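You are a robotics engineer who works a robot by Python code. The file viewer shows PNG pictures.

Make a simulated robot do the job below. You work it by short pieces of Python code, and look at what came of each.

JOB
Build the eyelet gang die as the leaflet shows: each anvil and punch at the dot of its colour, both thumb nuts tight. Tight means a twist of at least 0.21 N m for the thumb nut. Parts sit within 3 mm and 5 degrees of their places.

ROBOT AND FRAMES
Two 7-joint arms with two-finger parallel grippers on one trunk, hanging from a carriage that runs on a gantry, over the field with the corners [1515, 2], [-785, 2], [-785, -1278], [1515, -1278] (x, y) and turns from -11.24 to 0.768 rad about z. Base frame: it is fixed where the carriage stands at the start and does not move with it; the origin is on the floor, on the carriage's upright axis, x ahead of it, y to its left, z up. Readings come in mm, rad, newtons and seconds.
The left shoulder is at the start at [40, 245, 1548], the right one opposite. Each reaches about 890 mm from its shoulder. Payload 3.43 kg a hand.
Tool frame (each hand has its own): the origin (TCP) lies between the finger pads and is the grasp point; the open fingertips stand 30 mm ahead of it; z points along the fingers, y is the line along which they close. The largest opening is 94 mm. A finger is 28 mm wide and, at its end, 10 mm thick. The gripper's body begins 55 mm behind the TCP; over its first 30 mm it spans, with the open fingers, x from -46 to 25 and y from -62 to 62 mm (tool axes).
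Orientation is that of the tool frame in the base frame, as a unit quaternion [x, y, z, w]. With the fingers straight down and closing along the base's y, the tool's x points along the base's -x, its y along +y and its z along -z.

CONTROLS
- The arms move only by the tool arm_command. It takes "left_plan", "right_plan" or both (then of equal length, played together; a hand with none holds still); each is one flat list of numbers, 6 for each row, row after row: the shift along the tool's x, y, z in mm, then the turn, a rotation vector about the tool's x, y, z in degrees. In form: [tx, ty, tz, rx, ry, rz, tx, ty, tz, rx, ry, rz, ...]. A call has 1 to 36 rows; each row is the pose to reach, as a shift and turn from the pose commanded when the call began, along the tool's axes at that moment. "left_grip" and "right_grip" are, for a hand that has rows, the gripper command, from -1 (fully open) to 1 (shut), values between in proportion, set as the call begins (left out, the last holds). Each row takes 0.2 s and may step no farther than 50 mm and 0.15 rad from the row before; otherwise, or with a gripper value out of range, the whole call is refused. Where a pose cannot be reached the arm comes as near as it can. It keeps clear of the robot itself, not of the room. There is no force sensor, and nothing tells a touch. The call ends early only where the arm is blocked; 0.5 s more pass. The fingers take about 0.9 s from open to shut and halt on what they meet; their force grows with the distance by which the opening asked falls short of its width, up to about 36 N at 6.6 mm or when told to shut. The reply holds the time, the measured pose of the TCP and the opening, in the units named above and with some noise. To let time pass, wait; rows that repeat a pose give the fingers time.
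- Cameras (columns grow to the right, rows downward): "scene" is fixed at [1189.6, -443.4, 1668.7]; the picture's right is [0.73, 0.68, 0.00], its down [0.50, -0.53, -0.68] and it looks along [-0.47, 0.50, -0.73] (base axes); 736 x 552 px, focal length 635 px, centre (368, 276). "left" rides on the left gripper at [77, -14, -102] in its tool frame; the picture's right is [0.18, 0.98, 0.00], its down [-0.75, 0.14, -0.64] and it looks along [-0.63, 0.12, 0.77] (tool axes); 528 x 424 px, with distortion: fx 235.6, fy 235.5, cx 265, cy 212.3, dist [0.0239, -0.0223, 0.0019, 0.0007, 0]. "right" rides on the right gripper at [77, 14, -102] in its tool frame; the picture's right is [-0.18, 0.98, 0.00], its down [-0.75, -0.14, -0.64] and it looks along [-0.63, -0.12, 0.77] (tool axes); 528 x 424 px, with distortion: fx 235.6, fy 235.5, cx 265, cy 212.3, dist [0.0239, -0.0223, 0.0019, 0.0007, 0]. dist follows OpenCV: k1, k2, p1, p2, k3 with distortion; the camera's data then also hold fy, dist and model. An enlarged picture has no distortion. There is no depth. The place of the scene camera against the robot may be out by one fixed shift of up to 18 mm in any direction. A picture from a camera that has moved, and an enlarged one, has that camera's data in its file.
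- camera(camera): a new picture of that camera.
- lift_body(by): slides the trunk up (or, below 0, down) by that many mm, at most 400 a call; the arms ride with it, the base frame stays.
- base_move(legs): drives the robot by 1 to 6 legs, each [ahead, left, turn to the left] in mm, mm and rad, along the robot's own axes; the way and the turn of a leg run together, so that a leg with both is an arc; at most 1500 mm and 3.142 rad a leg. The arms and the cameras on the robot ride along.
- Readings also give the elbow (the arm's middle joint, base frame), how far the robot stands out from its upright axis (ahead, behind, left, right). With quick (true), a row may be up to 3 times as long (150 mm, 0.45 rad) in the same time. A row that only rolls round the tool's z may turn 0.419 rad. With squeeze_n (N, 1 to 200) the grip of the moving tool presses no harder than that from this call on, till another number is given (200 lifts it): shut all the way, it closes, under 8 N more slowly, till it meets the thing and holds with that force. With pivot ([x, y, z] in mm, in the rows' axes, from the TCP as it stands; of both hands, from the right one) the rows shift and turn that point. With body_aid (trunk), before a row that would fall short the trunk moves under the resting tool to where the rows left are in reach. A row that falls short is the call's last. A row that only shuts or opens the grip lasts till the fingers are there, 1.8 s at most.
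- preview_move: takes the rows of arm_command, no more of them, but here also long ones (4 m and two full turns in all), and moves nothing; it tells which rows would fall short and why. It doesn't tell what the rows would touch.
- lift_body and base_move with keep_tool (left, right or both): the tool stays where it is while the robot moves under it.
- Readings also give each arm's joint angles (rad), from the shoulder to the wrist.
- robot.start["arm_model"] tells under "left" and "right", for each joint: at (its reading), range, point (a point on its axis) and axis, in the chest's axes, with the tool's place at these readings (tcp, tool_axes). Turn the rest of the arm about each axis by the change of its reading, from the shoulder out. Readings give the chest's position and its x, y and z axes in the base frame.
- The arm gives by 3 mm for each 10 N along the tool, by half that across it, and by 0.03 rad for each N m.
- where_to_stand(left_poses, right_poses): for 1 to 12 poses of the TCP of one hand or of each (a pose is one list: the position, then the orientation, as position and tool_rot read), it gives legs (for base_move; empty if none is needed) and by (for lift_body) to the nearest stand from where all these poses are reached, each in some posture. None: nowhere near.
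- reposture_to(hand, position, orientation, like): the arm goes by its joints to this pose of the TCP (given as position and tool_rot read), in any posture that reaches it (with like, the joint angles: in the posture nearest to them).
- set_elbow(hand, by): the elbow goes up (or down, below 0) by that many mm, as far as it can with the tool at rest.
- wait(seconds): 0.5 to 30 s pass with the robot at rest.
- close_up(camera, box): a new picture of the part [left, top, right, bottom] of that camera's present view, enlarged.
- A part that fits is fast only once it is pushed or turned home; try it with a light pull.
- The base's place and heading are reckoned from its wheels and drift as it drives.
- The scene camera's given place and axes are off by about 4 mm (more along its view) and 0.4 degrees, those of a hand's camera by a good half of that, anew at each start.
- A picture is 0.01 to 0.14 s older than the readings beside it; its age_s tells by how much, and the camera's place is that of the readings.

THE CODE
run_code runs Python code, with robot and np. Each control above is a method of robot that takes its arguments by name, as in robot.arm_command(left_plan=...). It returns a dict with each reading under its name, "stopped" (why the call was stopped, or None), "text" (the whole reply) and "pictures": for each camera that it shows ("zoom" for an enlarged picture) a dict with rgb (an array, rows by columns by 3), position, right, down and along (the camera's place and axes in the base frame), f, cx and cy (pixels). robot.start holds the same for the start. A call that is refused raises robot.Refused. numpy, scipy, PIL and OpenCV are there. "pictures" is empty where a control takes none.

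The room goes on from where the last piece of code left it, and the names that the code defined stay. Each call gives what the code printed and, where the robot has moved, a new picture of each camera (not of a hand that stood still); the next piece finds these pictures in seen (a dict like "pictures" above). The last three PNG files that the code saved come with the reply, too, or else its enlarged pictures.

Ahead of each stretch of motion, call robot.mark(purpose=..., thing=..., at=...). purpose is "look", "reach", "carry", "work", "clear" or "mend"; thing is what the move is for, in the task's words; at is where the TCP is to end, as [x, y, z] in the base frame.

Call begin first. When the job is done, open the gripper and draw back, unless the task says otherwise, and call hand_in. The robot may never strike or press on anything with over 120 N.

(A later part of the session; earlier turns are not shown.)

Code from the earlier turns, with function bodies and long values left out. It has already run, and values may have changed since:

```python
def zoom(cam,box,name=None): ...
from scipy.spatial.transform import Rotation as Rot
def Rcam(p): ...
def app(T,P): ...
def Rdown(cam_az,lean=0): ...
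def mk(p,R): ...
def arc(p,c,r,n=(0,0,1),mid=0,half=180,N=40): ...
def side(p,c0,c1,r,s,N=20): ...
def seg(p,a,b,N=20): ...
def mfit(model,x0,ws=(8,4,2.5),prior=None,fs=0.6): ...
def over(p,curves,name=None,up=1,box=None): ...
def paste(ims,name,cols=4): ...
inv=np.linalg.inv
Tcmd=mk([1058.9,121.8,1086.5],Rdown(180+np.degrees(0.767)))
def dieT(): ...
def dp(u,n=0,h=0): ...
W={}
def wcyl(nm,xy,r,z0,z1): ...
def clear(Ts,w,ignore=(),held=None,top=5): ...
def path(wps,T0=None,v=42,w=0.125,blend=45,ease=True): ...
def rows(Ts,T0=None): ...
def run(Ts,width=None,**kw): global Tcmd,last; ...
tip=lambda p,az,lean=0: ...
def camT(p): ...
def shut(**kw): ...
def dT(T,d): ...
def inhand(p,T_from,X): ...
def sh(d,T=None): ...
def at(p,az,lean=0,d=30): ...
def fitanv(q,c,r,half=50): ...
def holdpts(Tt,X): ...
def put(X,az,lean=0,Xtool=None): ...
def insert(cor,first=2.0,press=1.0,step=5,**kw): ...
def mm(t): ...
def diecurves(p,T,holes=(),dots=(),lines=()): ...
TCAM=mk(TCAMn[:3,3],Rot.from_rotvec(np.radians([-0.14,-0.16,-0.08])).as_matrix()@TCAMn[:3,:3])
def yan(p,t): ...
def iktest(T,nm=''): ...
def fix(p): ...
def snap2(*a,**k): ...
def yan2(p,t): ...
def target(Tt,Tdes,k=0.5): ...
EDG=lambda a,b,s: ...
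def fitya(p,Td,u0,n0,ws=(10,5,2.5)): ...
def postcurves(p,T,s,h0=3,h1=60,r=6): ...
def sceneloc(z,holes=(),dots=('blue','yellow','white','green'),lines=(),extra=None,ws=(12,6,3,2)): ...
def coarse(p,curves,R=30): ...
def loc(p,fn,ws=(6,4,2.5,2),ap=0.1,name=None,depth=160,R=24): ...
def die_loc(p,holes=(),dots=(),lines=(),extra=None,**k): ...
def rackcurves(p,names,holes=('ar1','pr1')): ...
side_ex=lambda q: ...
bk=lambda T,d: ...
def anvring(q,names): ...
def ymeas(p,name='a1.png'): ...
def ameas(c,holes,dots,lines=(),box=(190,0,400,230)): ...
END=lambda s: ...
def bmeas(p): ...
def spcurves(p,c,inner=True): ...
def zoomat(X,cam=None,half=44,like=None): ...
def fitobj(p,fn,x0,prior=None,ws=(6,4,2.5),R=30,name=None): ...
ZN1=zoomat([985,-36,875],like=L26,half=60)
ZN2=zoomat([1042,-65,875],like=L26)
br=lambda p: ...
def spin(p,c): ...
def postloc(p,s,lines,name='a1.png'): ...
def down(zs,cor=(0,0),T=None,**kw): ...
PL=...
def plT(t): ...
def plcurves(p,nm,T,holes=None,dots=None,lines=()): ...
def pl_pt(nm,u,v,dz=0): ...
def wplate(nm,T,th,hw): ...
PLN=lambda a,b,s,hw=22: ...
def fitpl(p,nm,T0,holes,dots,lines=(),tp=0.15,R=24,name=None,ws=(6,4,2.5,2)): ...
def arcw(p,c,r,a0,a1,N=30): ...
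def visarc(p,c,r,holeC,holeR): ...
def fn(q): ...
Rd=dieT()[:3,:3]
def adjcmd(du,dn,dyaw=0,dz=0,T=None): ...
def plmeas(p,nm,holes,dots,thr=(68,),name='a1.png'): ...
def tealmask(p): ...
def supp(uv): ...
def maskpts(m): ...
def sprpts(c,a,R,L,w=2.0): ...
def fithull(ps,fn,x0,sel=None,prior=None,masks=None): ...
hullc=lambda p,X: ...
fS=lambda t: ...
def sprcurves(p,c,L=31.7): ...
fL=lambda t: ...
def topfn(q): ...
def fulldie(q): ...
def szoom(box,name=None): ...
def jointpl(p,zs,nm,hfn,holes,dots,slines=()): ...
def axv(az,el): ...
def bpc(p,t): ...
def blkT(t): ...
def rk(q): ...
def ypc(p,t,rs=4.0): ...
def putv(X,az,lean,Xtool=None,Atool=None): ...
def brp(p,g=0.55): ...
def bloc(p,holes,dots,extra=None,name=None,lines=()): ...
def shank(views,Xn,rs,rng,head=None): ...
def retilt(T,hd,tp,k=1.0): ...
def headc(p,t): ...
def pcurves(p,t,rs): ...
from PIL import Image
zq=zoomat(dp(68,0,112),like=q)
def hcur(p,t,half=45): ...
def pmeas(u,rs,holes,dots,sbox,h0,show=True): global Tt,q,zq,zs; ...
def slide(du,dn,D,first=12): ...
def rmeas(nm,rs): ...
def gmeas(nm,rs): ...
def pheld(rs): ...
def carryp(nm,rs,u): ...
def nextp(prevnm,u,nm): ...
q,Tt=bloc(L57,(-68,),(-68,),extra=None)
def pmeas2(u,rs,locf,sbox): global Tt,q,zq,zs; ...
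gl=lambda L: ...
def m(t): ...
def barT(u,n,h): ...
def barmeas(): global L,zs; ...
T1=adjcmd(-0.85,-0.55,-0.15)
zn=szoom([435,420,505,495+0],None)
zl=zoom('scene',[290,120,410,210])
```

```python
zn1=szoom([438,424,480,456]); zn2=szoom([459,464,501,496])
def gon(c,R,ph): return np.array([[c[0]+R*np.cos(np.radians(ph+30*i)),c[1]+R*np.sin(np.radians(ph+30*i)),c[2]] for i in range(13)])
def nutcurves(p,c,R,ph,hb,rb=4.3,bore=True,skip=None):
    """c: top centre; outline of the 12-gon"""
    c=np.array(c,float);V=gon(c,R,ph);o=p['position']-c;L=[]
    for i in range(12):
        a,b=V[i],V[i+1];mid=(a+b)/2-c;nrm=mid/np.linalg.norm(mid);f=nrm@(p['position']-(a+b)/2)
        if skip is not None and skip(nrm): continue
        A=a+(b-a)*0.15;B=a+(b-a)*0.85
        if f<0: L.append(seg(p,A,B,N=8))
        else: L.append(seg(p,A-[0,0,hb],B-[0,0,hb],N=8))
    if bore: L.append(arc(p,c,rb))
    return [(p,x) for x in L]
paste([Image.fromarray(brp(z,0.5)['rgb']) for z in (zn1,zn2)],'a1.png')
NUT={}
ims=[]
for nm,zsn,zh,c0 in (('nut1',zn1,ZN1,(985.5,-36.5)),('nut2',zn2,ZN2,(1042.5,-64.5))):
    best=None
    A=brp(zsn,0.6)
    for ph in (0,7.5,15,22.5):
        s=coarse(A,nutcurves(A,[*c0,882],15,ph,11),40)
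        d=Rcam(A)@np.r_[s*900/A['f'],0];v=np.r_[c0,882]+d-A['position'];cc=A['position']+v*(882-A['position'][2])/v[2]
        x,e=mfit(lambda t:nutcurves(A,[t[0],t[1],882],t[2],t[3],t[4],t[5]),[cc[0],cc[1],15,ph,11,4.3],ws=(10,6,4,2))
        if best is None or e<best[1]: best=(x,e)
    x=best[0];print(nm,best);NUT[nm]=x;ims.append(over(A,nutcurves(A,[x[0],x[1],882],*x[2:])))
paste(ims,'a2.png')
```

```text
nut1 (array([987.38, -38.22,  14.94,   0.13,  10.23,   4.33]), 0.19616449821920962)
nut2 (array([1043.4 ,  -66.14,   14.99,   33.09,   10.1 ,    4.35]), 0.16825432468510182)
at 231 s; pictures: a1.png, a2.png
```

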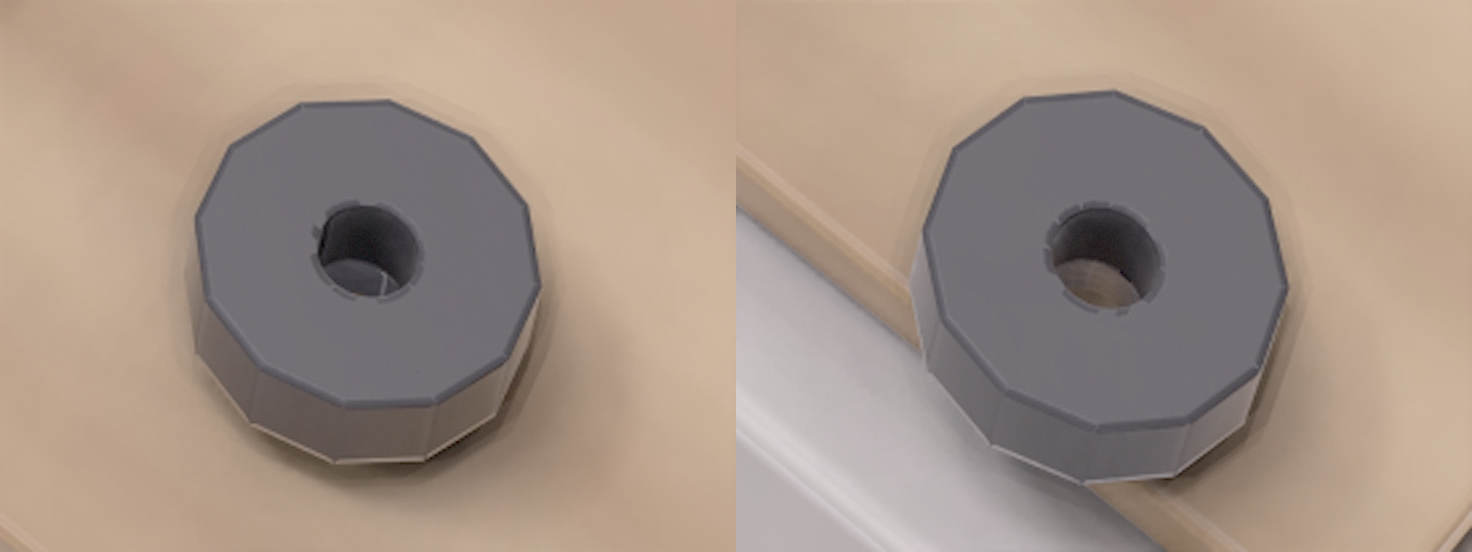

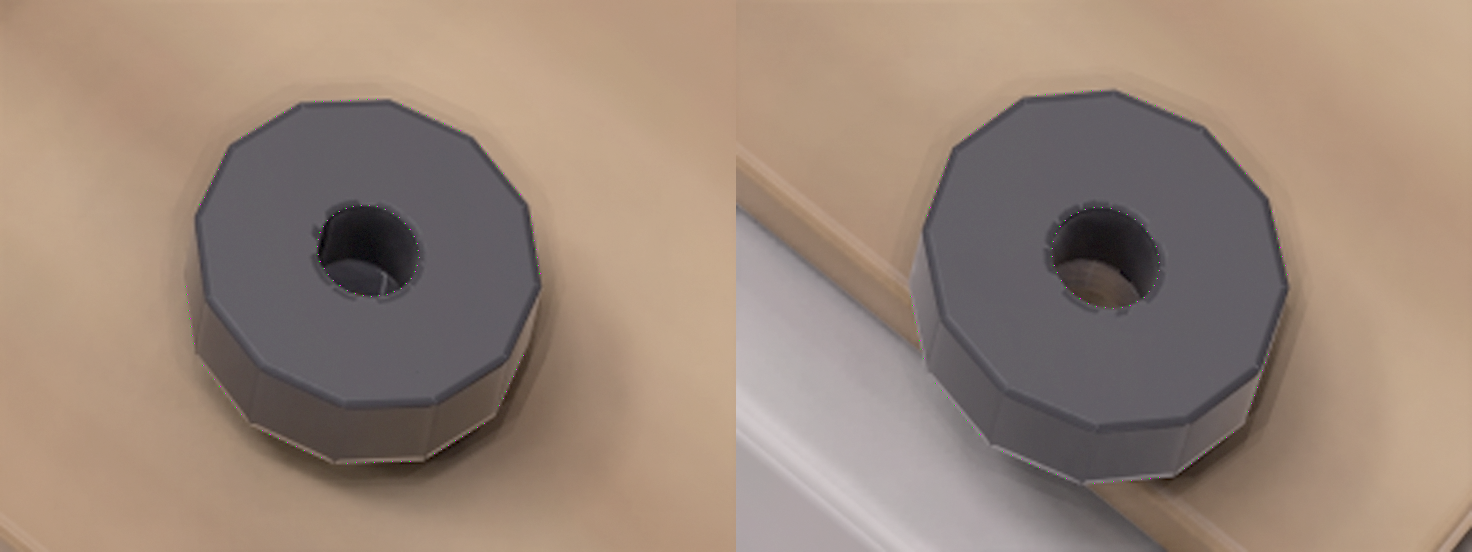

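```python
ims=[]
for nm,zsn,zh in (('nut1',zn1,ZN1),('nut2',zn2,ZN2)):
    x=NUT[nm];A=brp(zsn,0.6);B=brp(zh,0.6)
    o=A['position'];c=np.r_[x[:2],882]
    f=lambda z:o+(c-o)*(z-o[2])/(882-o[2])
    best=None
    for z in (879,881,883,885):
        s=coarse(B,nutcurves(B,f(z),15,x[3],10.1),60);d=Rcam(B)@np.r_[s*np.dot(f(z)-B['position'],Rcam(B)[:,2])/B['f'],0]
        xx,e=mfit(lambda t:nutcurves(B,t[:3],14.97,t[3],10.1),np.r_[f(z)+d,x[3]],ws=(12,8,4,2))
        if best is None or e<best[1]: best=(xx,e)
    xx=best[0];print(nm,best,'scene ray at that z',f(xx[2]));ims.append(over(B,nutcurves(B,xx[:3],14.97,xx[3],10.1)+[(B,arc(B,xx[:3]-[0,0,hh_],r_,mid=0,half=70)) for hh_,r_ in ((14,10),)]))
paste(ims,'a2.png')
```

```text
nut1 (array([986.15, -39.38, 882.99,  -0.03]), 0.48543928794897506) scene ray at that z [987.63 -38.72 882.99]
nut2 (array([1041.97,  -67.36,  883.55,   33.09]), 0.12860133079376268) scene ray at that z [1043.69  -66.87  883.55]
at 231 s; pictures: a2.png
```

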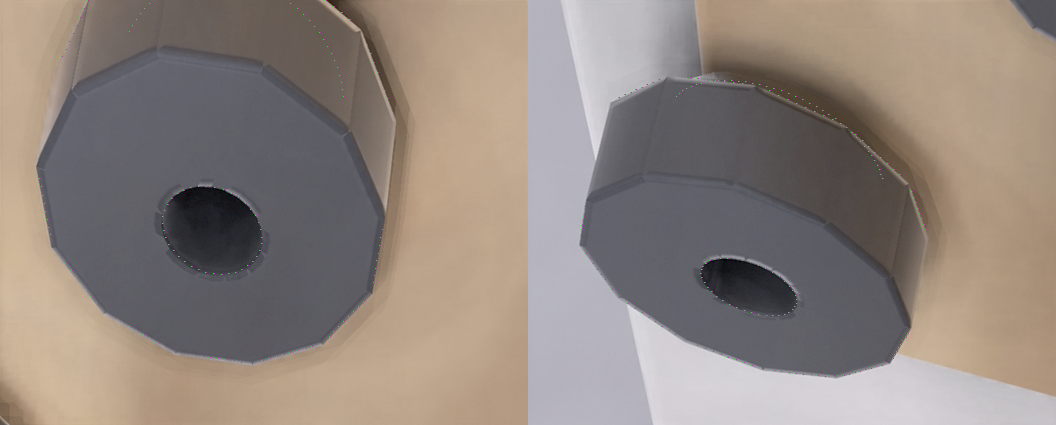

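```python
print(robot.start['arm_model']['left'])
NC={'nut1':np.array([986.7,-38.6,883.3]),'nut2':np.array([1042.7,-66.7,883.3])}
for k in NC: wcyl(k,NC[k],15,867.5,883.3)
PL['orange']['T']=dieT()@mk([0,0.1,94],np.eye(3))
def roll(T,deg,dz=0): return T@mk([0,0,dz],Rot.from_rotvec([0,0,np.radians(deg)]).as_matrix())
for u in (-108,108):
    T=tip(dp(u,0,105),138.2)
    for s in (1,-1):
        for lim in (170,160,150):
            Ts=[sh([0,0,40]),T]+[roll(T,s*a) for a in np.linspace(20,lim,8)]
            t=robot.preview_move(left_plan=rows(Ts))['text'];print(u,s,lim,t[:200])
            if 'every row' in t: break
```

```text
{'at': [0.27, 0.00419, -0.0096, 1.51547, 0.03107, -1.78565, -0.02217], 'range': [[-1.15192, 2.96706], [-0.40143, 2.56563], [-2.56563, 2.56563], [0.03491, 2.51327], [-1.46608, 1.46608], [-2.00713, 2.00713], [-3.00197, 3.00197]], 'point': [[40.0, 173.2, 0.0], [40.0, 246.2, 0.0], [67.1, 246.6, -97.9], [160.5, 247.3, -318.2], [443.7, 244.8, -288.4], [520.0, 246.5, -271.8], [520.0, 246.5, -326.8]], 'axis': [[0.0, -1.0, 0.0], [0.9638, 0.0, 0.2667], [-0.2667, -0.0042, 0.9638], [-0.0081, -0.9999, -0.0066], [-0.2131, -0.0048, 0.977], [0.0223, -0.9998, 0.0], [0.0001, 0.0, 1.0]], 'slides': [False, False, False, False, False, False, False], 'tcp': [520.0, 246.5, -461.8], 'tool_axes': [[-1.0, 0.0, 0.0001], [0.0, 1.0, 0.0], [-0.0001, 0.0, -1.0]]}
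-108 1 170 every row is in reach
-108 -1 170 every row is in reach
108 1 170 every row is in reach
108 -1 170 every row is in reach
at 231 s; pictures: scene
```

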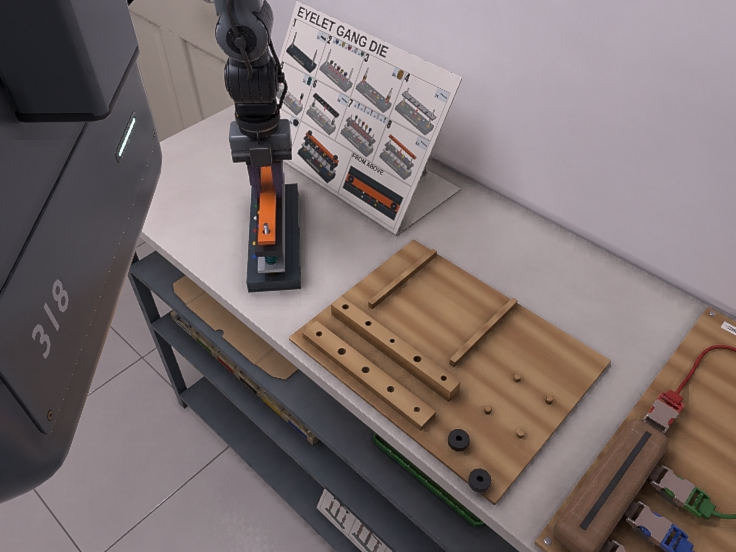

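```python
wplate('orange',PL['orange']['T'],8,13)
G=tip([NC['nut1'][0],NC['nut1'][1],870.8],165.1)
P=path([sh([0,0,48]),sh([130,-10,45]),sh([0,0,65],G),sh([0,0,8],G)],blend=36)+[G]
c=clear(P[1:],44,top=6);print(len(P),c);t=robot.preview_move(left_plan=rows(P))['text'];print(t)
print(np.round([T[:3,3] for T in P],1))
```

```text
18 [(3.3, 'fing', 'tray', 16), (7.1, 'fing', 'nut1', 16), (11.3, 'fing', 'table', 16), (30.4, 'fing', 'peg2', 16), (31.1, 'fing', 'arack', 16), (34.2, 'fing', 'nut2', 15)]
every row is in reach
[[ 480.8   69.8 1015.1]
 [ 500.8   68.3 1042.7]
 [ 540.4   65.2 1041.8]
 [ 580.1   62.1 1040.9]
 [ 619.3   56.7 1037.6]
 [ 657.5   47.6 1031. ]
 [ 695.3   37.7 1023.5]
 [ 733.1   27.8 1016. ]
 [ 770.9   17.9 1008.5]
 [ 808.7    8.  1001. ]
 [ 846.5   -1.9  993.6]
 [ 884.3  -11.8  986.1]
 [ 922.1  -21.7  978.6]
 [ 959.9  -31.6  971.1]
 [ 986.3  -38.5  946.6]
 [ 986.7  -38.6  920.7]
 [ 986.7  -38.6  908.8]
 [ 986.7  -38.6  900.8]]
at 231 s; pictures: scene
```

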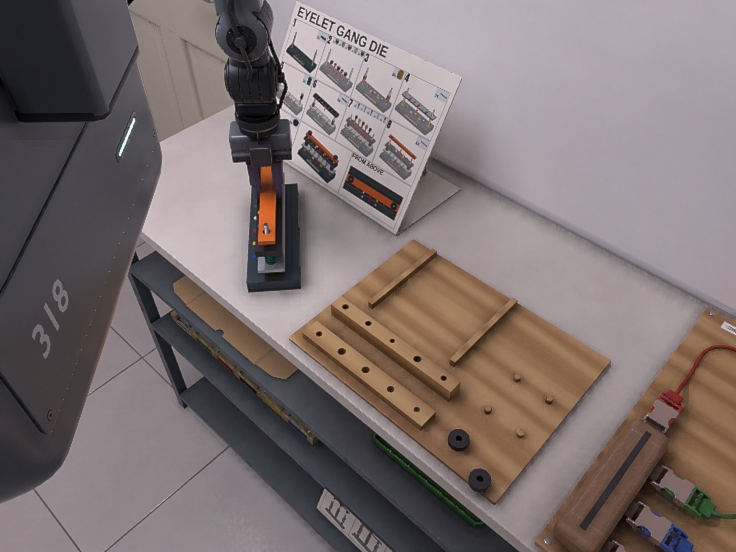

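```python
robot.mark(purpose='clear',thing='orange bar',at=list(Tcmd[:3,3]+[0,0,48]))
r=run([Tcmd],width=44)
robot.mark(purpose='reach',thing='thumb nut',at=list(G[:3,3]))
P=path([sh([0,0,48]),sh([130,-10,45]),sh([0,0,65],G),sh([0,0,5.5],G)],blend=36)
r=run(P)
def nutmeas(X0,ph,held=False,name='a2.png'):
    L=snap2((130,60,400,260),3,'a1.png');Tt=camT(L)@inv(TCAM)
    if held: X0=app(Tt,X0)[0]
    z=brp(zoomat(X0-[0,0,4],like=L,half=50),0.6)
    sk=(lambda n:abs(n@Tt[:3,1])>0.6) if held else None
    fn=lambda c,a:nutcurves(z,c,14.97,a,10.1,skip=sk)
    s=coarse(z,fn(X0,ph),40);X1=X0+Rcam(z)@np.r_[s*np.dot(X0-z['position'],Rcam(z)[:,2])/z['f'],0]
    x,e=mfit(lambda t:fn(t[:3],t[3]),np.r_[X1,ph],ws=(10,6,4,2));over(z,fn(x[:3],x[3]),name,up=1.5)
    ya=np.degrees(np.arctan2(Tt[1,1],Tt[0,1]));xt=app(inv(Tt),x[:3])[0]
    print('nut',x,'res',round(e,2),'in tool',xt,'flat - closing',(x[3]+15-ya+15)%30-15,'tool-cmd',Tt[:3,3]-Tcmd[:3,3]);return xt,x,Tt
xt,x,Tt=nutmeas(NC['nut1'],0.1)
zs=szoom([215,140,345,290-52],'a3.png')
```

```text
n 1 t 231.7 pos [480.3  70.9 994.6] err [-0.51  1.08 -0.6 ] rot [ 0.13 -0.01 -0.12] w 43.7 q [ 0.11  1.65 -1.58  1.67 -0.1  -0.02  0.07] chest 1549.0 None ["left joints allow a turn about the tool's z of: [2.967, -2.967]"]
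n 17 t 235.6 pos [986.9 -38.5 905.8] err [ 0.2  0.1 -0.5] rot [ 0.01  0.11 -0.16] w 43.7 q [ 0.54  0.56 -1.28  1.38 -0.97 -0.71  0.99] chest 1550.6 None ["left joints allow a turn about the tool's z of: [4.712, -4.538]"]
nut [987.45 -38.92 881.62   0.13] res 0.41 in tool [ 0.61  1.38 23.53] flat - closing 0.15990105281413491 tool-cmd [ 0.97 -1.76 -1.14]
at 236 s; pictures: scene, left, a1.png, a2.png, a3.png
```

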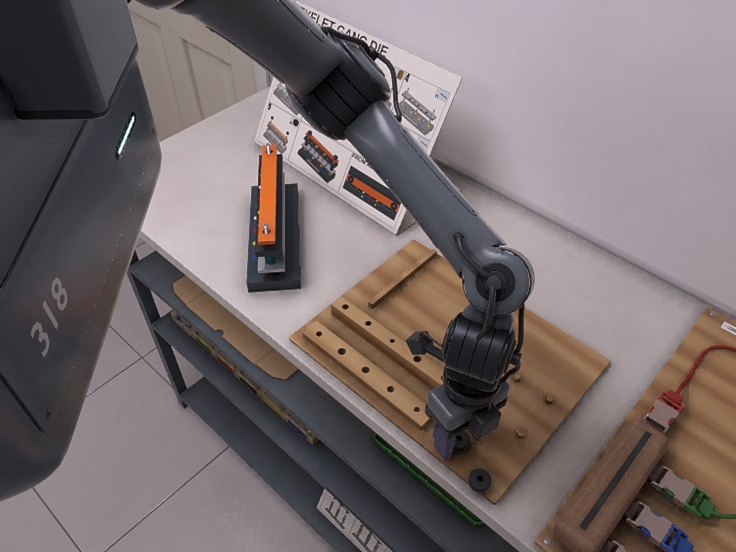

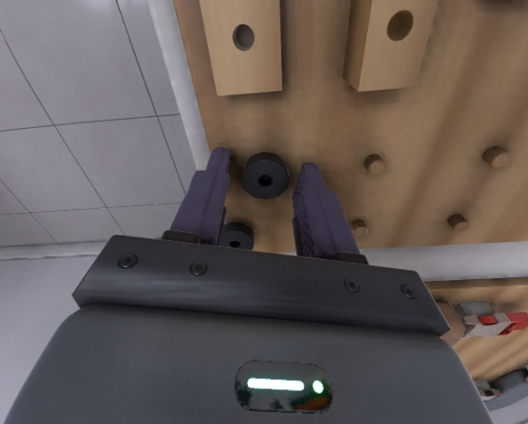

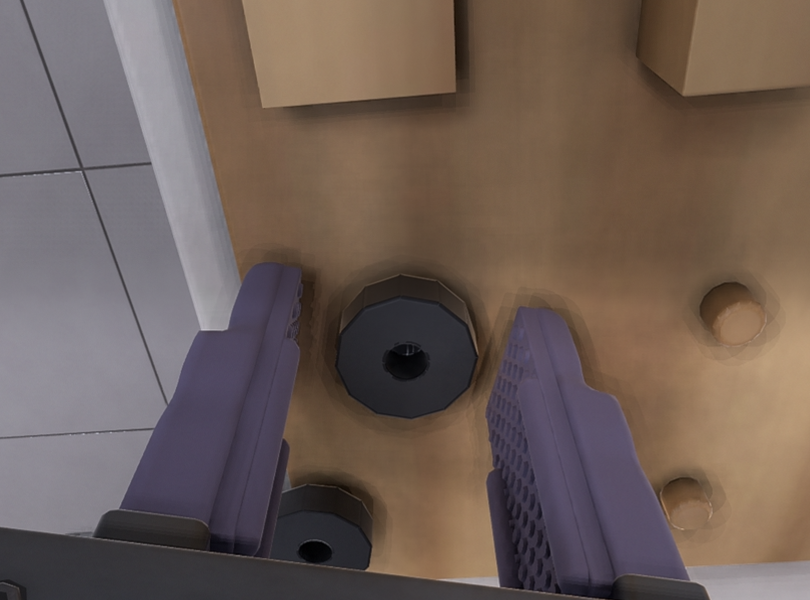

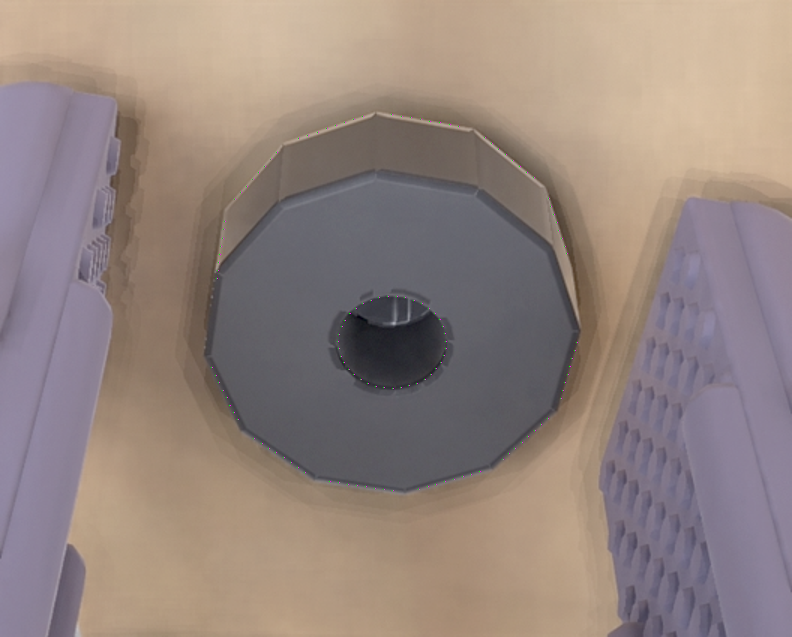

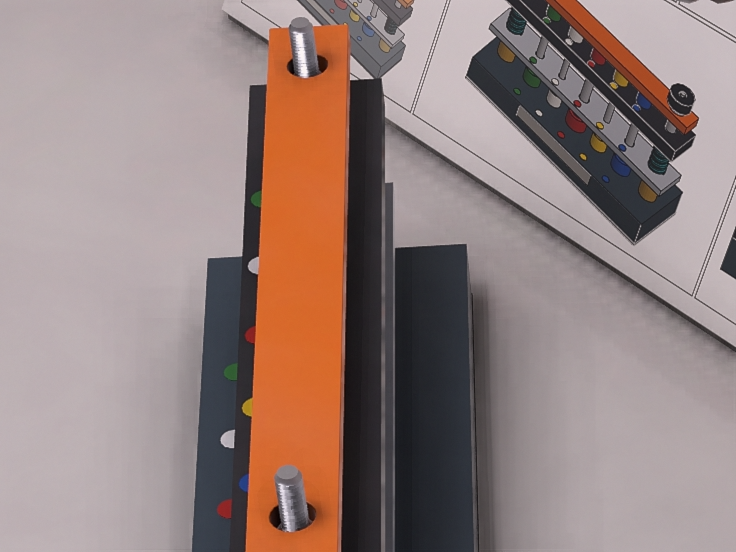

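```python
T1=Tcmd@mk([0.5,1.1,4.8],np.eye(3))
r=run([T1]); r=shut()
xt,x,Tt=nutmeas(np.array([0,0,18.6]),0.1,held=True)
```

```text
n 1 t 236.1 pos [987.1 -37.3 900.8] err [ 0.6   0.11 -0.7 ] rot [ 0.    0.   -0.03] w 43.7 q [ 0.54  0.56 -1.29  1.36 -0.96 -0.7   0.98] chest 1550.6 None ["left joints allow a turn about the tool's z of: [4.712, -4.538]"]
n 1 t 237.2 pos [987.2 -37.4 900.7] err [ 0.7   0.01 -0.8 ] rot [ 0.    0.   -0.03] w 27.6 q [ 0.54  0.56 -1.29  1.36 -0.96 -0.7   0.98] chest 1550.6 None ["left joints allow a turn about the tool's z of: [4.712, -4.538]"]
nut [986.13 -38.06 880.52   1.08] res 0.4 in tool [-0.83  0.34 20.42] flat - closing 0.8972211113170943 tool-cmd [-1.29 -0.71 -0.56]
at 237 s; pictures: scene, left, a1.png, a2.png
```

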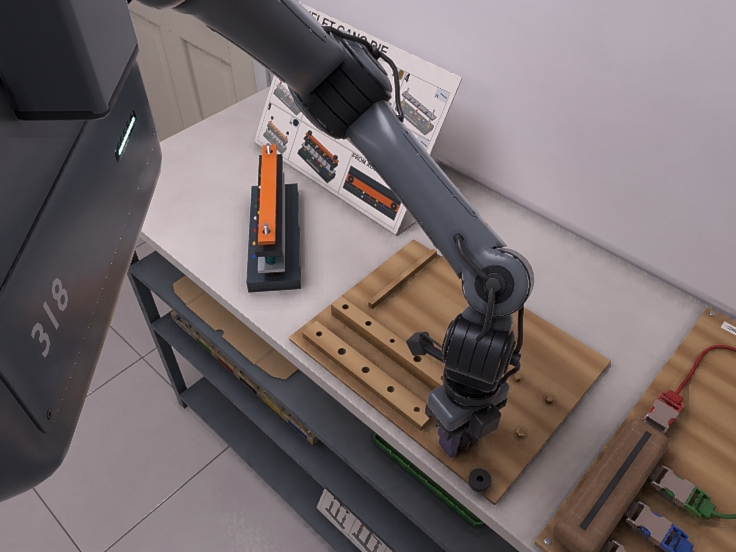

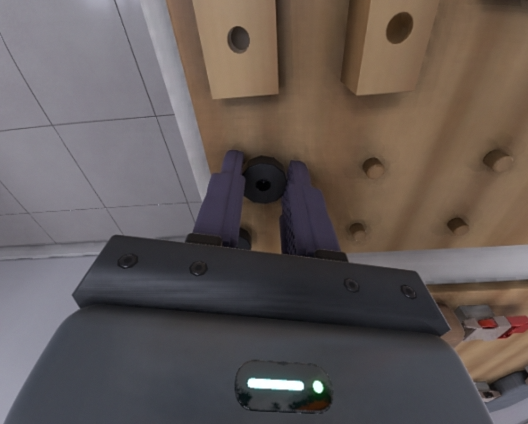

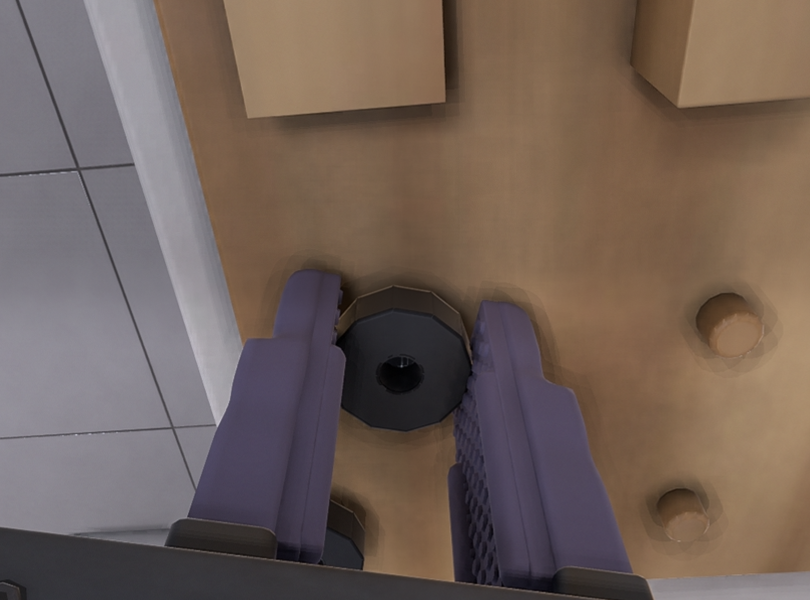

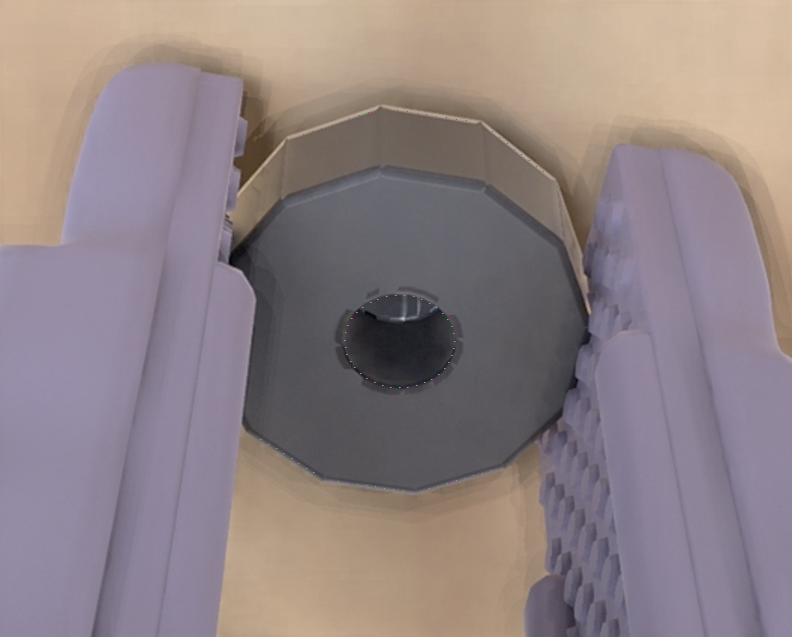

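```python
W.pop('nut1',None)
Xt=np.array([0,0.15,19.2]); A0=280
H=put(dp(108,0.2,131),A0)
hn=np.array([[r_*np.cos(a),r_*np.sin(a),Xt[2]+z] for a in np.linspace(0,6.28,13) for r_,z in ((15,0),(15,10),(9,16),(0,16))])
mid1=mk(Tcmd[:3,3]+[-10,0,60],Rdown(172,0)); mid2=put(dp(108,0.2,153)+[45,0,0],A0-6)
P=path([sh([0,0,14]),mid1,mid2,sh([0,0,12],H),H],blend=36,w=0.14)
print(len(P),clear(P[1:],28,held=hn,top=6));print(robot.preview_move(left_plan=rows(P))['text'])
print(np.round([np.r_[T[:3,3],np.degrees(np.arctan2(T[1,0],T[0,0]))%360] for T in P],1))
```

```text
17 [(4.0, 'held', 'neartip', 15), (13.4, 'fing', 'neartip', 15), (21.0, 'held', 'orange', 15), (23.0, 'held', 'nearpost', 15), (26.2, 'fing', 'orange', 15), (29.3, 'fing', 'nearpost', 15)]
every row is in reach
[[ 985.   -37.4  922.3  166.1]
 [ 971.9  -36.9  959.6  173. ]
 [ 944.1  -34.5  969.7  181. ]
 [ 915.3  -31.9  977.   188.9]
 [ 886.5  -29.3  984.3  196.9]
 [ 857.8  -26.7  991.6  204.9]
 [ 829.   -24.   998.8  212.8]
 [ 800.2  -21.4 1006.1  220.8]
 [ 771.4  -18.8 1013.4  228.8]
 [ 742.6  -16.2 1020.7  236.7]
 [ 713.8  -13.6 1028.   244.7]
 [ 685.   -11.  1035.3  252.7]
 [ 656.2   -8.4 1042.6  260.6]
 [ 627.4   -5.8 1049.9  268.6]
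 [ 591.4   -4.  1051.1  276.2]
 [ 565.2   -4.  1044.6  279.7]
 [ 562.9   -4.  1032.8  280. ]]
at 237 s; pictures: scene
```

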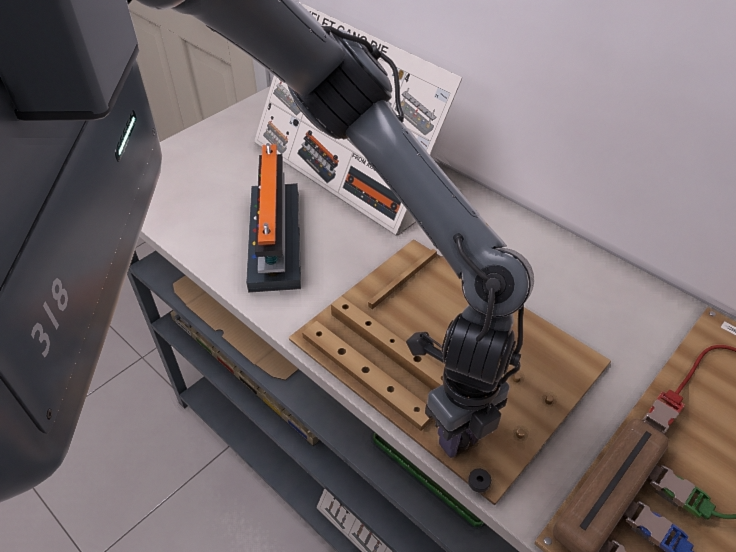

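```python
BOXN=[240,206,296,248]; BOXF=[241,130,297,172]
PN0=szoom(BOXN);PF0=szoom(BOXF);ims=[];TIP={}
for nm,z,u in (('near',PN0,108),('far',PF0,-108)):
    m=lambda t:[(z,side(z,dp(u,t[0],97),dp(u,t[0],108),t[2],s)) for s in (1,-1)]+[(z,arc(z,dp(u,t[0],t[1]),t[3],mid=0,half=80))]
    x,e=mfit(m,[0,111,4,3],ws=(8,5,3,2));print(nm,x,e);TIP[nm]=x
    m2=lambda t:[(z,arc(z,dp(u,t[0],t[1]),6.5,mid=0,half=110))];x2,e=mfit(m2,[0,94],ws=(8,5,3,2));print(' bar hole',x2)
    ims.append(over(z,m(x)+m2(x2)))
paste(ims,'a3.png')
robot.mark(purpose='carry',thing='thumb nut',at=list(H[:3,3]+[0,0,-7]))
r=run(P)
L63=snap2((100,0,420,260),3,None);Image.fromarray(brp(L63,0.7)['rgb']).save('a1.png')
zs=szoom([225,180,315,248]);Image.fromarray(brp(zs,0.7)['rgb']).save('a2.png')
```

```text
near [  0.05 110.88   3.93   2.94] 0.08386342949792368
 bar hole [-0.39 94.  ]
far [  0.05 110.98   3.91   3.  ] 0.10954567352043436
 bar hole [ 0.57 93.97]
n 17 t 241.2 pos [ 565.5   -2.9 1031.5] err [ 2.61  1.11 -1.3 ] rot [ 0.01 -0.16  0.14] w 27.6 q [-0.25  1.74 -1.23  2.05 -0.09 -0.32  2.63] chest 1550.7 None ["left joints allow a turn about the tool's z of: [5.585, -0.349]"]
at 241 s; pictures: scene, left, a3.png, a1.png, a2.png
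```

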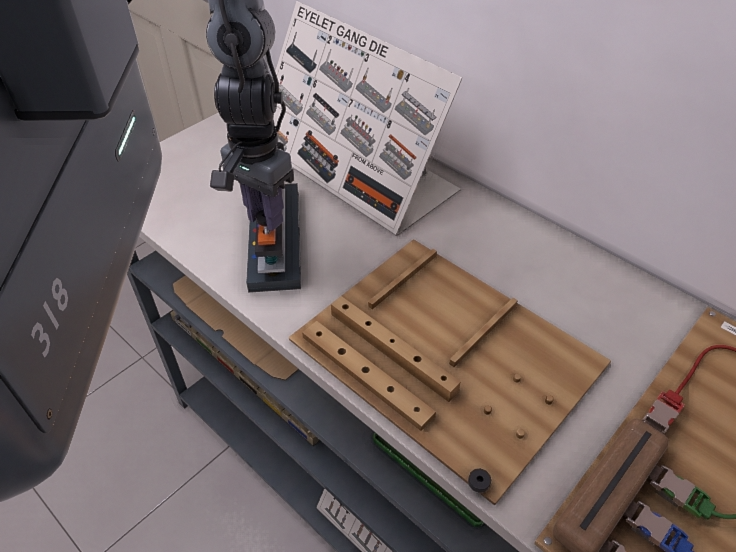

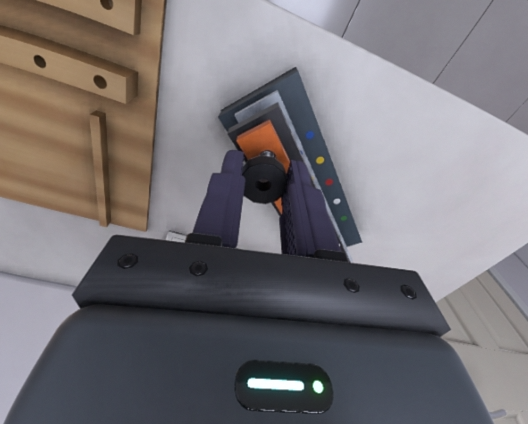

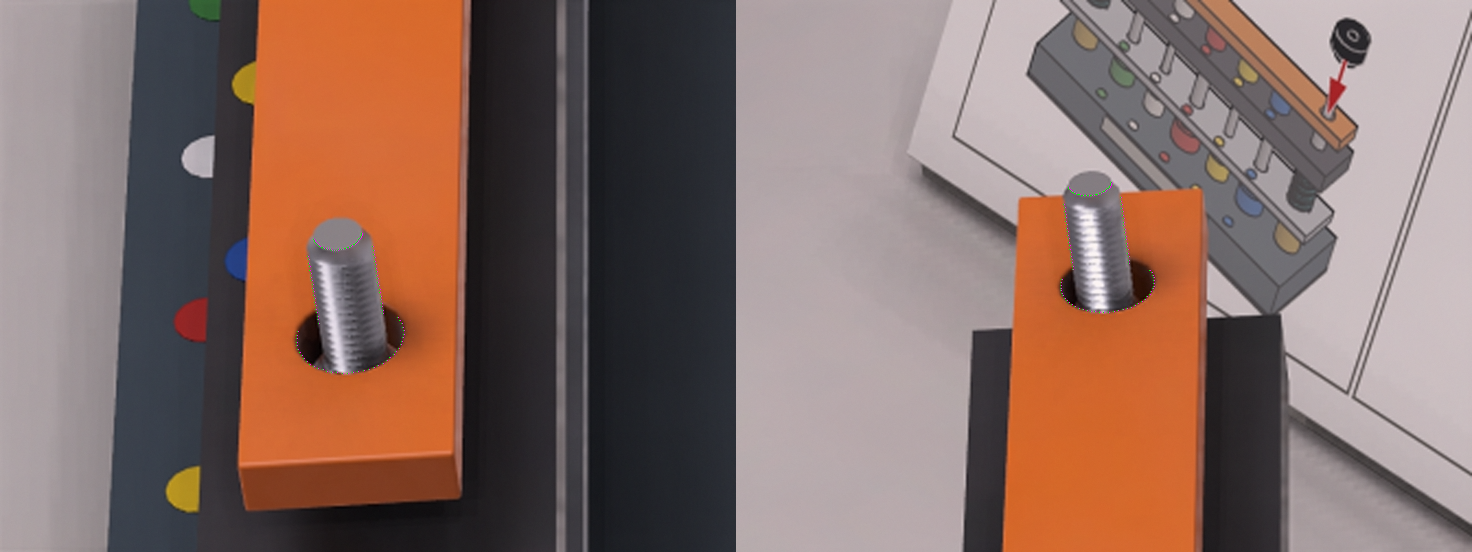

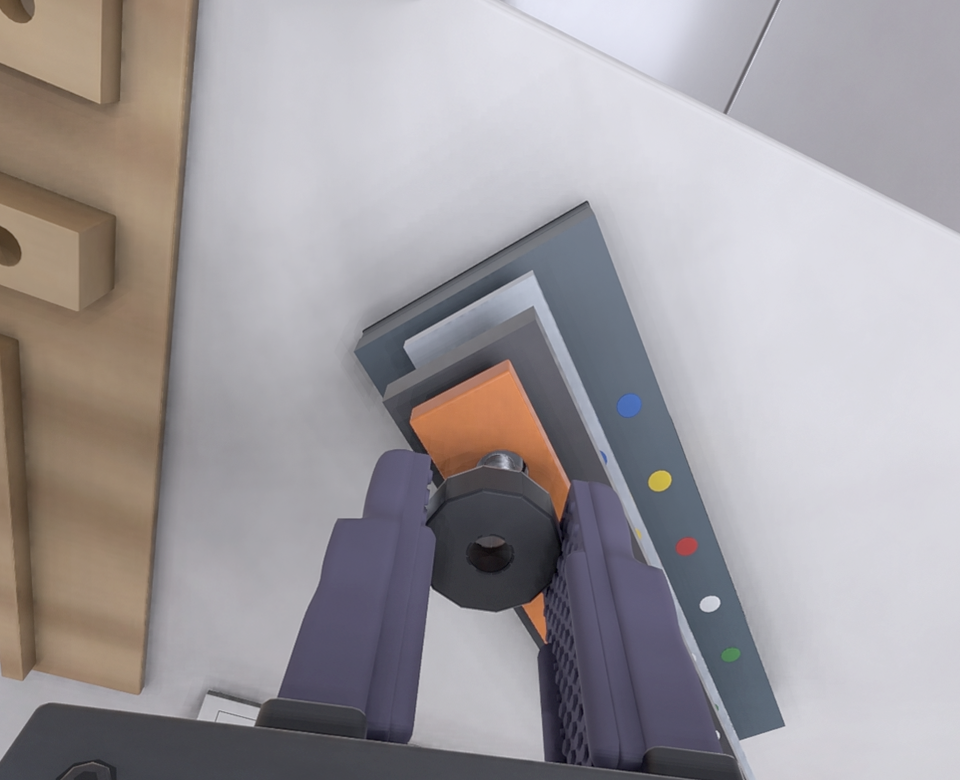

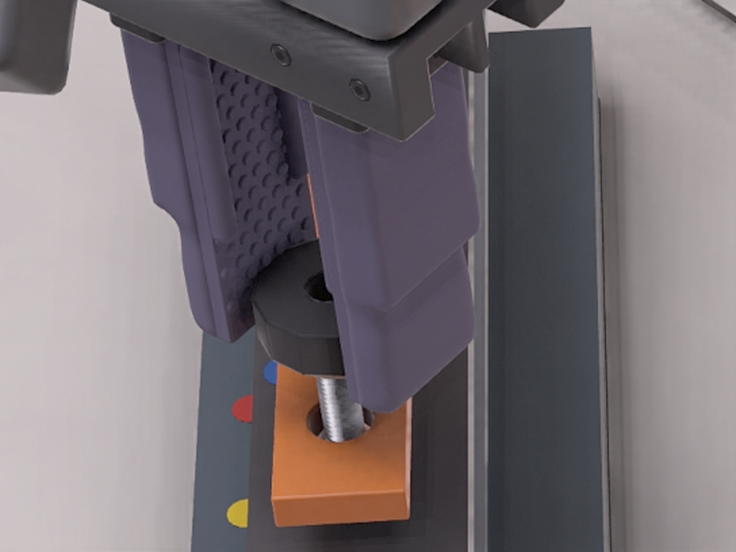

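```python
PL['orange']['T']=dieT()@mk([0,0.09,94],Rot.from_rotvec([0,0,-0.96/216]).as_matrix())
ALLD=('green','white','red','yellow','blue')
def visnut(p,c,ph,Tt,w=27.6):
    """edges of the nut that the fingers leave free in picture p"""
    c=np.array(c,float);V=gon(c,14.97,ph);L=[]
    def free(X):
        o=app(inv(Tt),p['position'])[0];X=app(inv(Tt),X)
        for x in X:
            S=x+(o-x)/np.linalg.norm(o-x)*np.linspace(0.3,90,120)[:,None]
            th=np.where(S[:,2]>5,10,16)
            if ((np.abs(S[:,0])<15)&(np.abs(S[:,1])>w/2-0.3)&(np.abs(S[:,1])<w/2+th+1)&(S[:,2]<31)).any(): return False
        return True
    for i in range(12):
        a,b=V[i],V[i+1];mid=(a+b)/2-c;f=mid@(p['position']-(a+b)/2);A=a+(b-a)*0.15;B=a+(b-a)*0.85
        dz=np.array([0,0,0 if f<0 else 10.1])
        if free(np.array([A-dz,B-dz])): L.append((i,dz[2]))
    return L
def nutedges(p,c,ph,vis):
    V=gon(c,14.97,ph);return [(p,seg(p,V[i]+(V[i+1]-V[i])*0.15-[0,0,dz],V[i]+(V[i+1]-V[i])*0.85-[0,0,dz],N=8)) for i,dz in vis]
def nutondie(u,sbox,dots,lines,Xn=None,w=27.6,bore_s=(-90,45)):
    global q,Tt,zs,zq
    L=brp(snap2((100,0,420,260),3,None),0.7); zs=brp(szoom(sbox),0.6)
    q,Tt=loc(L,lambda q:diecurves(q,dieT(),(),dots,())+plcurves(q,'orange',PL['orange']['T'],(),None,lines),depth=200,name='a3.png')
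    X0=app(Tt,Xt if Xn is None else Xn)[0];ph=np.degrees(np.arctan2(Tt[1,1],Tt[0,1]))-15
    zq=brp(zoomat(X0-[0,0,6],like=q,half=50),0.6)
    v1=visnut(zq,X0,ph,Tt,w);v2=visnut(zs,X0,ph,Tt,w)
    m=lambda t:nutedges(zq,t[:3],t[3],v1)+[(zq,arc(zq,t[:3],4.3))]+nutedges(zs,t[:3],t[3],v2)+([(zs,arc(zs,t[:3],4.3,mid=bore_s[0],half=bore_s[1]))] if bore_s else [])
    x,e=mfit(m,np.r_[X0,ph],ws=(9,6,4,2));d=app(inv(dieT()),x[:3])[0]
    print('nut top u,n,h',d,'in tool',app(inv(Tt),x[:3])[0],'phase',x[3]-ph,'res',round(e,2),'tool tilt',np.degrees(Rd.T@Tt[:3,2])[:2])
    ex=[(p,side(p,dp(u,0.05,95),dp(u,0.05,103),3.93,s)) for p in (zq,zs) for s in (1,-1)]
    over(zq,m(x)+ex,'a1.png',up=1.5);over(zs,m(x)+ex,'a2.png',up=1.3);return d,x
d,x=nutondie(108,[238,192,298,237],ALLD,(((129.7,-10,0),(129.7,10,0)),PLN(115,128,1,12.95),PLN(100,128,-1,12.95)))
```

```text
loc shift [5 1] adj [ 4.8   3.98 -5.02 -0.48  1.09 -0.07] res 0.2 tool-cmd [ 2.86  2.8  -6.34] [-0.36  0.92  0.19] tool-meas [ 0.25  1.69 -5.04]
nut top u,n,h [107.31   4.33 123.42] in tool [-0.91  0.29 20.44] phase 0.43567164734136554 res 0.42 tool tilt [-0.44 -0.89]
at 241 s; pictures: a3.png, a1.png, a2.png
```

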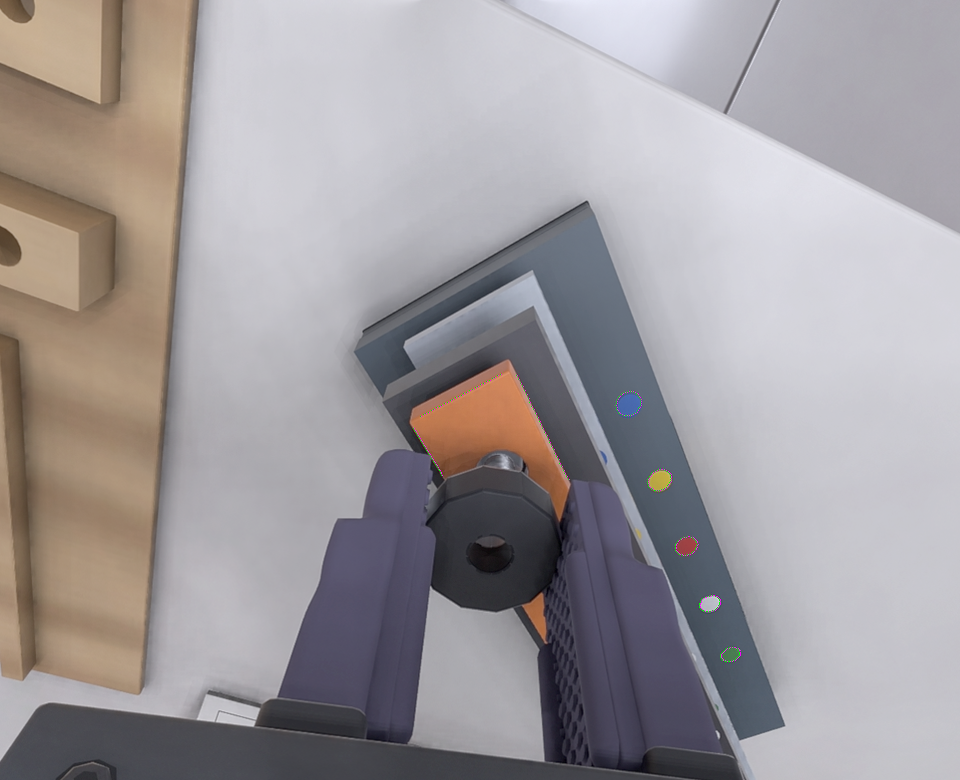

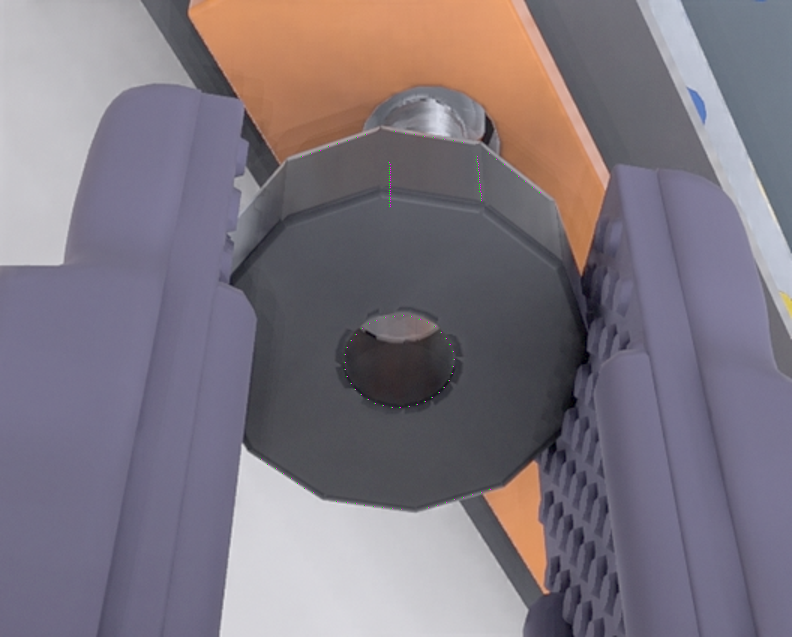

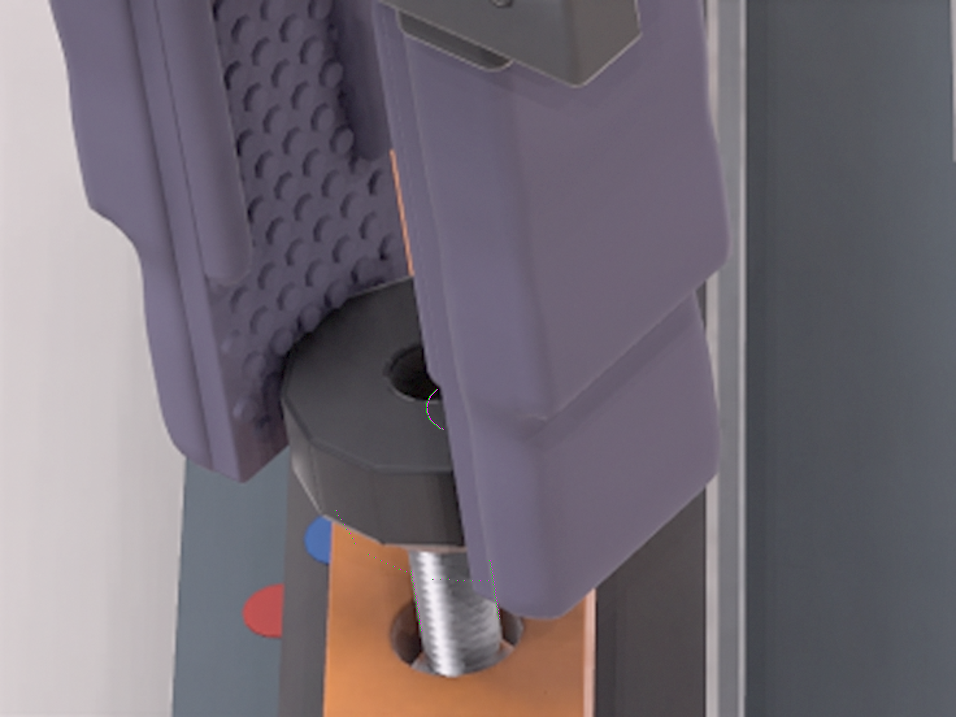

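```python
def barsil(q,u,ru=(100,128),far=(115,128)):
    """outline of the bar's end at post u for this camera"""
    T=PL['orange']['T'];o=app(inv(T),q['position'])[0];s=np.sign(u);L=[]
    z=-8 if o[0]*s>130 else 0;L.append(((129.8*s,-10,z),(129.8*s,10,z)))
    for sn in (1,-1):
        z=-8 if o[1]*sn>13 else 0;a,b=ru if o[1]*sn>0 else far;L.append(((a*s,12.95*sn,z),(b*s,12.95*sn,z)))
    return plcurves(q,'orange',T,(),None,L)
def nutondie(u,sbox,dots,Xn=None,w=27.6,bore_s=(-90,45),ru=(100,128),far=(115,128)):
    global q,Tt,zs,zq
    L=brp(snap2((100,0,420,260),3,None),0.7); zs=brp(szoom(sbox),0.6)
    q,Tt=loc(L,lambda q:diecurves(q,dieT(),(),dots,())+barsil(q,u,ru,far),depth=200,name='a3.png',ws=(5,3,2))
    X0=app(Tt,Xt if Xn is None else Xn)[0];ph=np.degrees(np.arctan2(Tt[1,1],Tt[0,1]))-15
    zq=brp(zoomat(X0-[0,0,6],like=q,half=50),0.6)
    v1=visnut(zq,X0,ph,Tt,w);v2=visnut(zs,X0,ph,Tt,w)
    m=lambda t:nutedges(zq,t[:3],t[3],v1)+[(zq,arc(zq,t[:3],4.3))]+nutedges(zs,t[:3],t[3],v2)+([(zs,arc(zs,t[:3],4.3,mid=bore_s[0],half=bore_s[1]))] if bore_s else [])
    x,e=mfit(m,np.r_[X0,ph],ws=(9,6,4,2));d=app(inv(dieT()),x[:3])[0]
    print('nut top u,n,h',d,'in tool',app(inv(Tt),x[:3])[0],'phase',x[3]-ph,'res',round(e,2),'tool tilt',np.degrees(Rd.T@Tt[:3,2])[:2])
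    ex=[(p,side(p,dp(u,0.05,92),dp(u,0.05,100),3.93,s)) for p in (zq,zs) for s in (1,-1)]+[(p,arc(p,app(PL['orange']['T'],[u,0,0])[0],6.5,mid=0,half=90)) for p in (zq,zs)]
    over(zq,m(x)+ex,'a1.png',up=1.5);over(zs,m(x)+ex,'a2.png',up=1.3);return d,x
d,x=nutondie(108,[238,192,298,237],ALLD)
```

```text
loc shift [5 1] adj [ 2.29  0.65 -0.29 -0.09  0.12 -0.11] res 0.11 tool-cmd [ 2.13  0.18 -1.59] [ 0.02 -0.04  0.15] tool-meas [-0.48 -0.94 -0.29]
nut top u,n,h [110.05   1.52 130.49] in tool [ 0.6  -0.01 18.12] phase 0.4950663869484231 res 0.55 tool tilt [0.02 0.04]
at 241 s; pictures: a3.png, a1.png, a2.png
```

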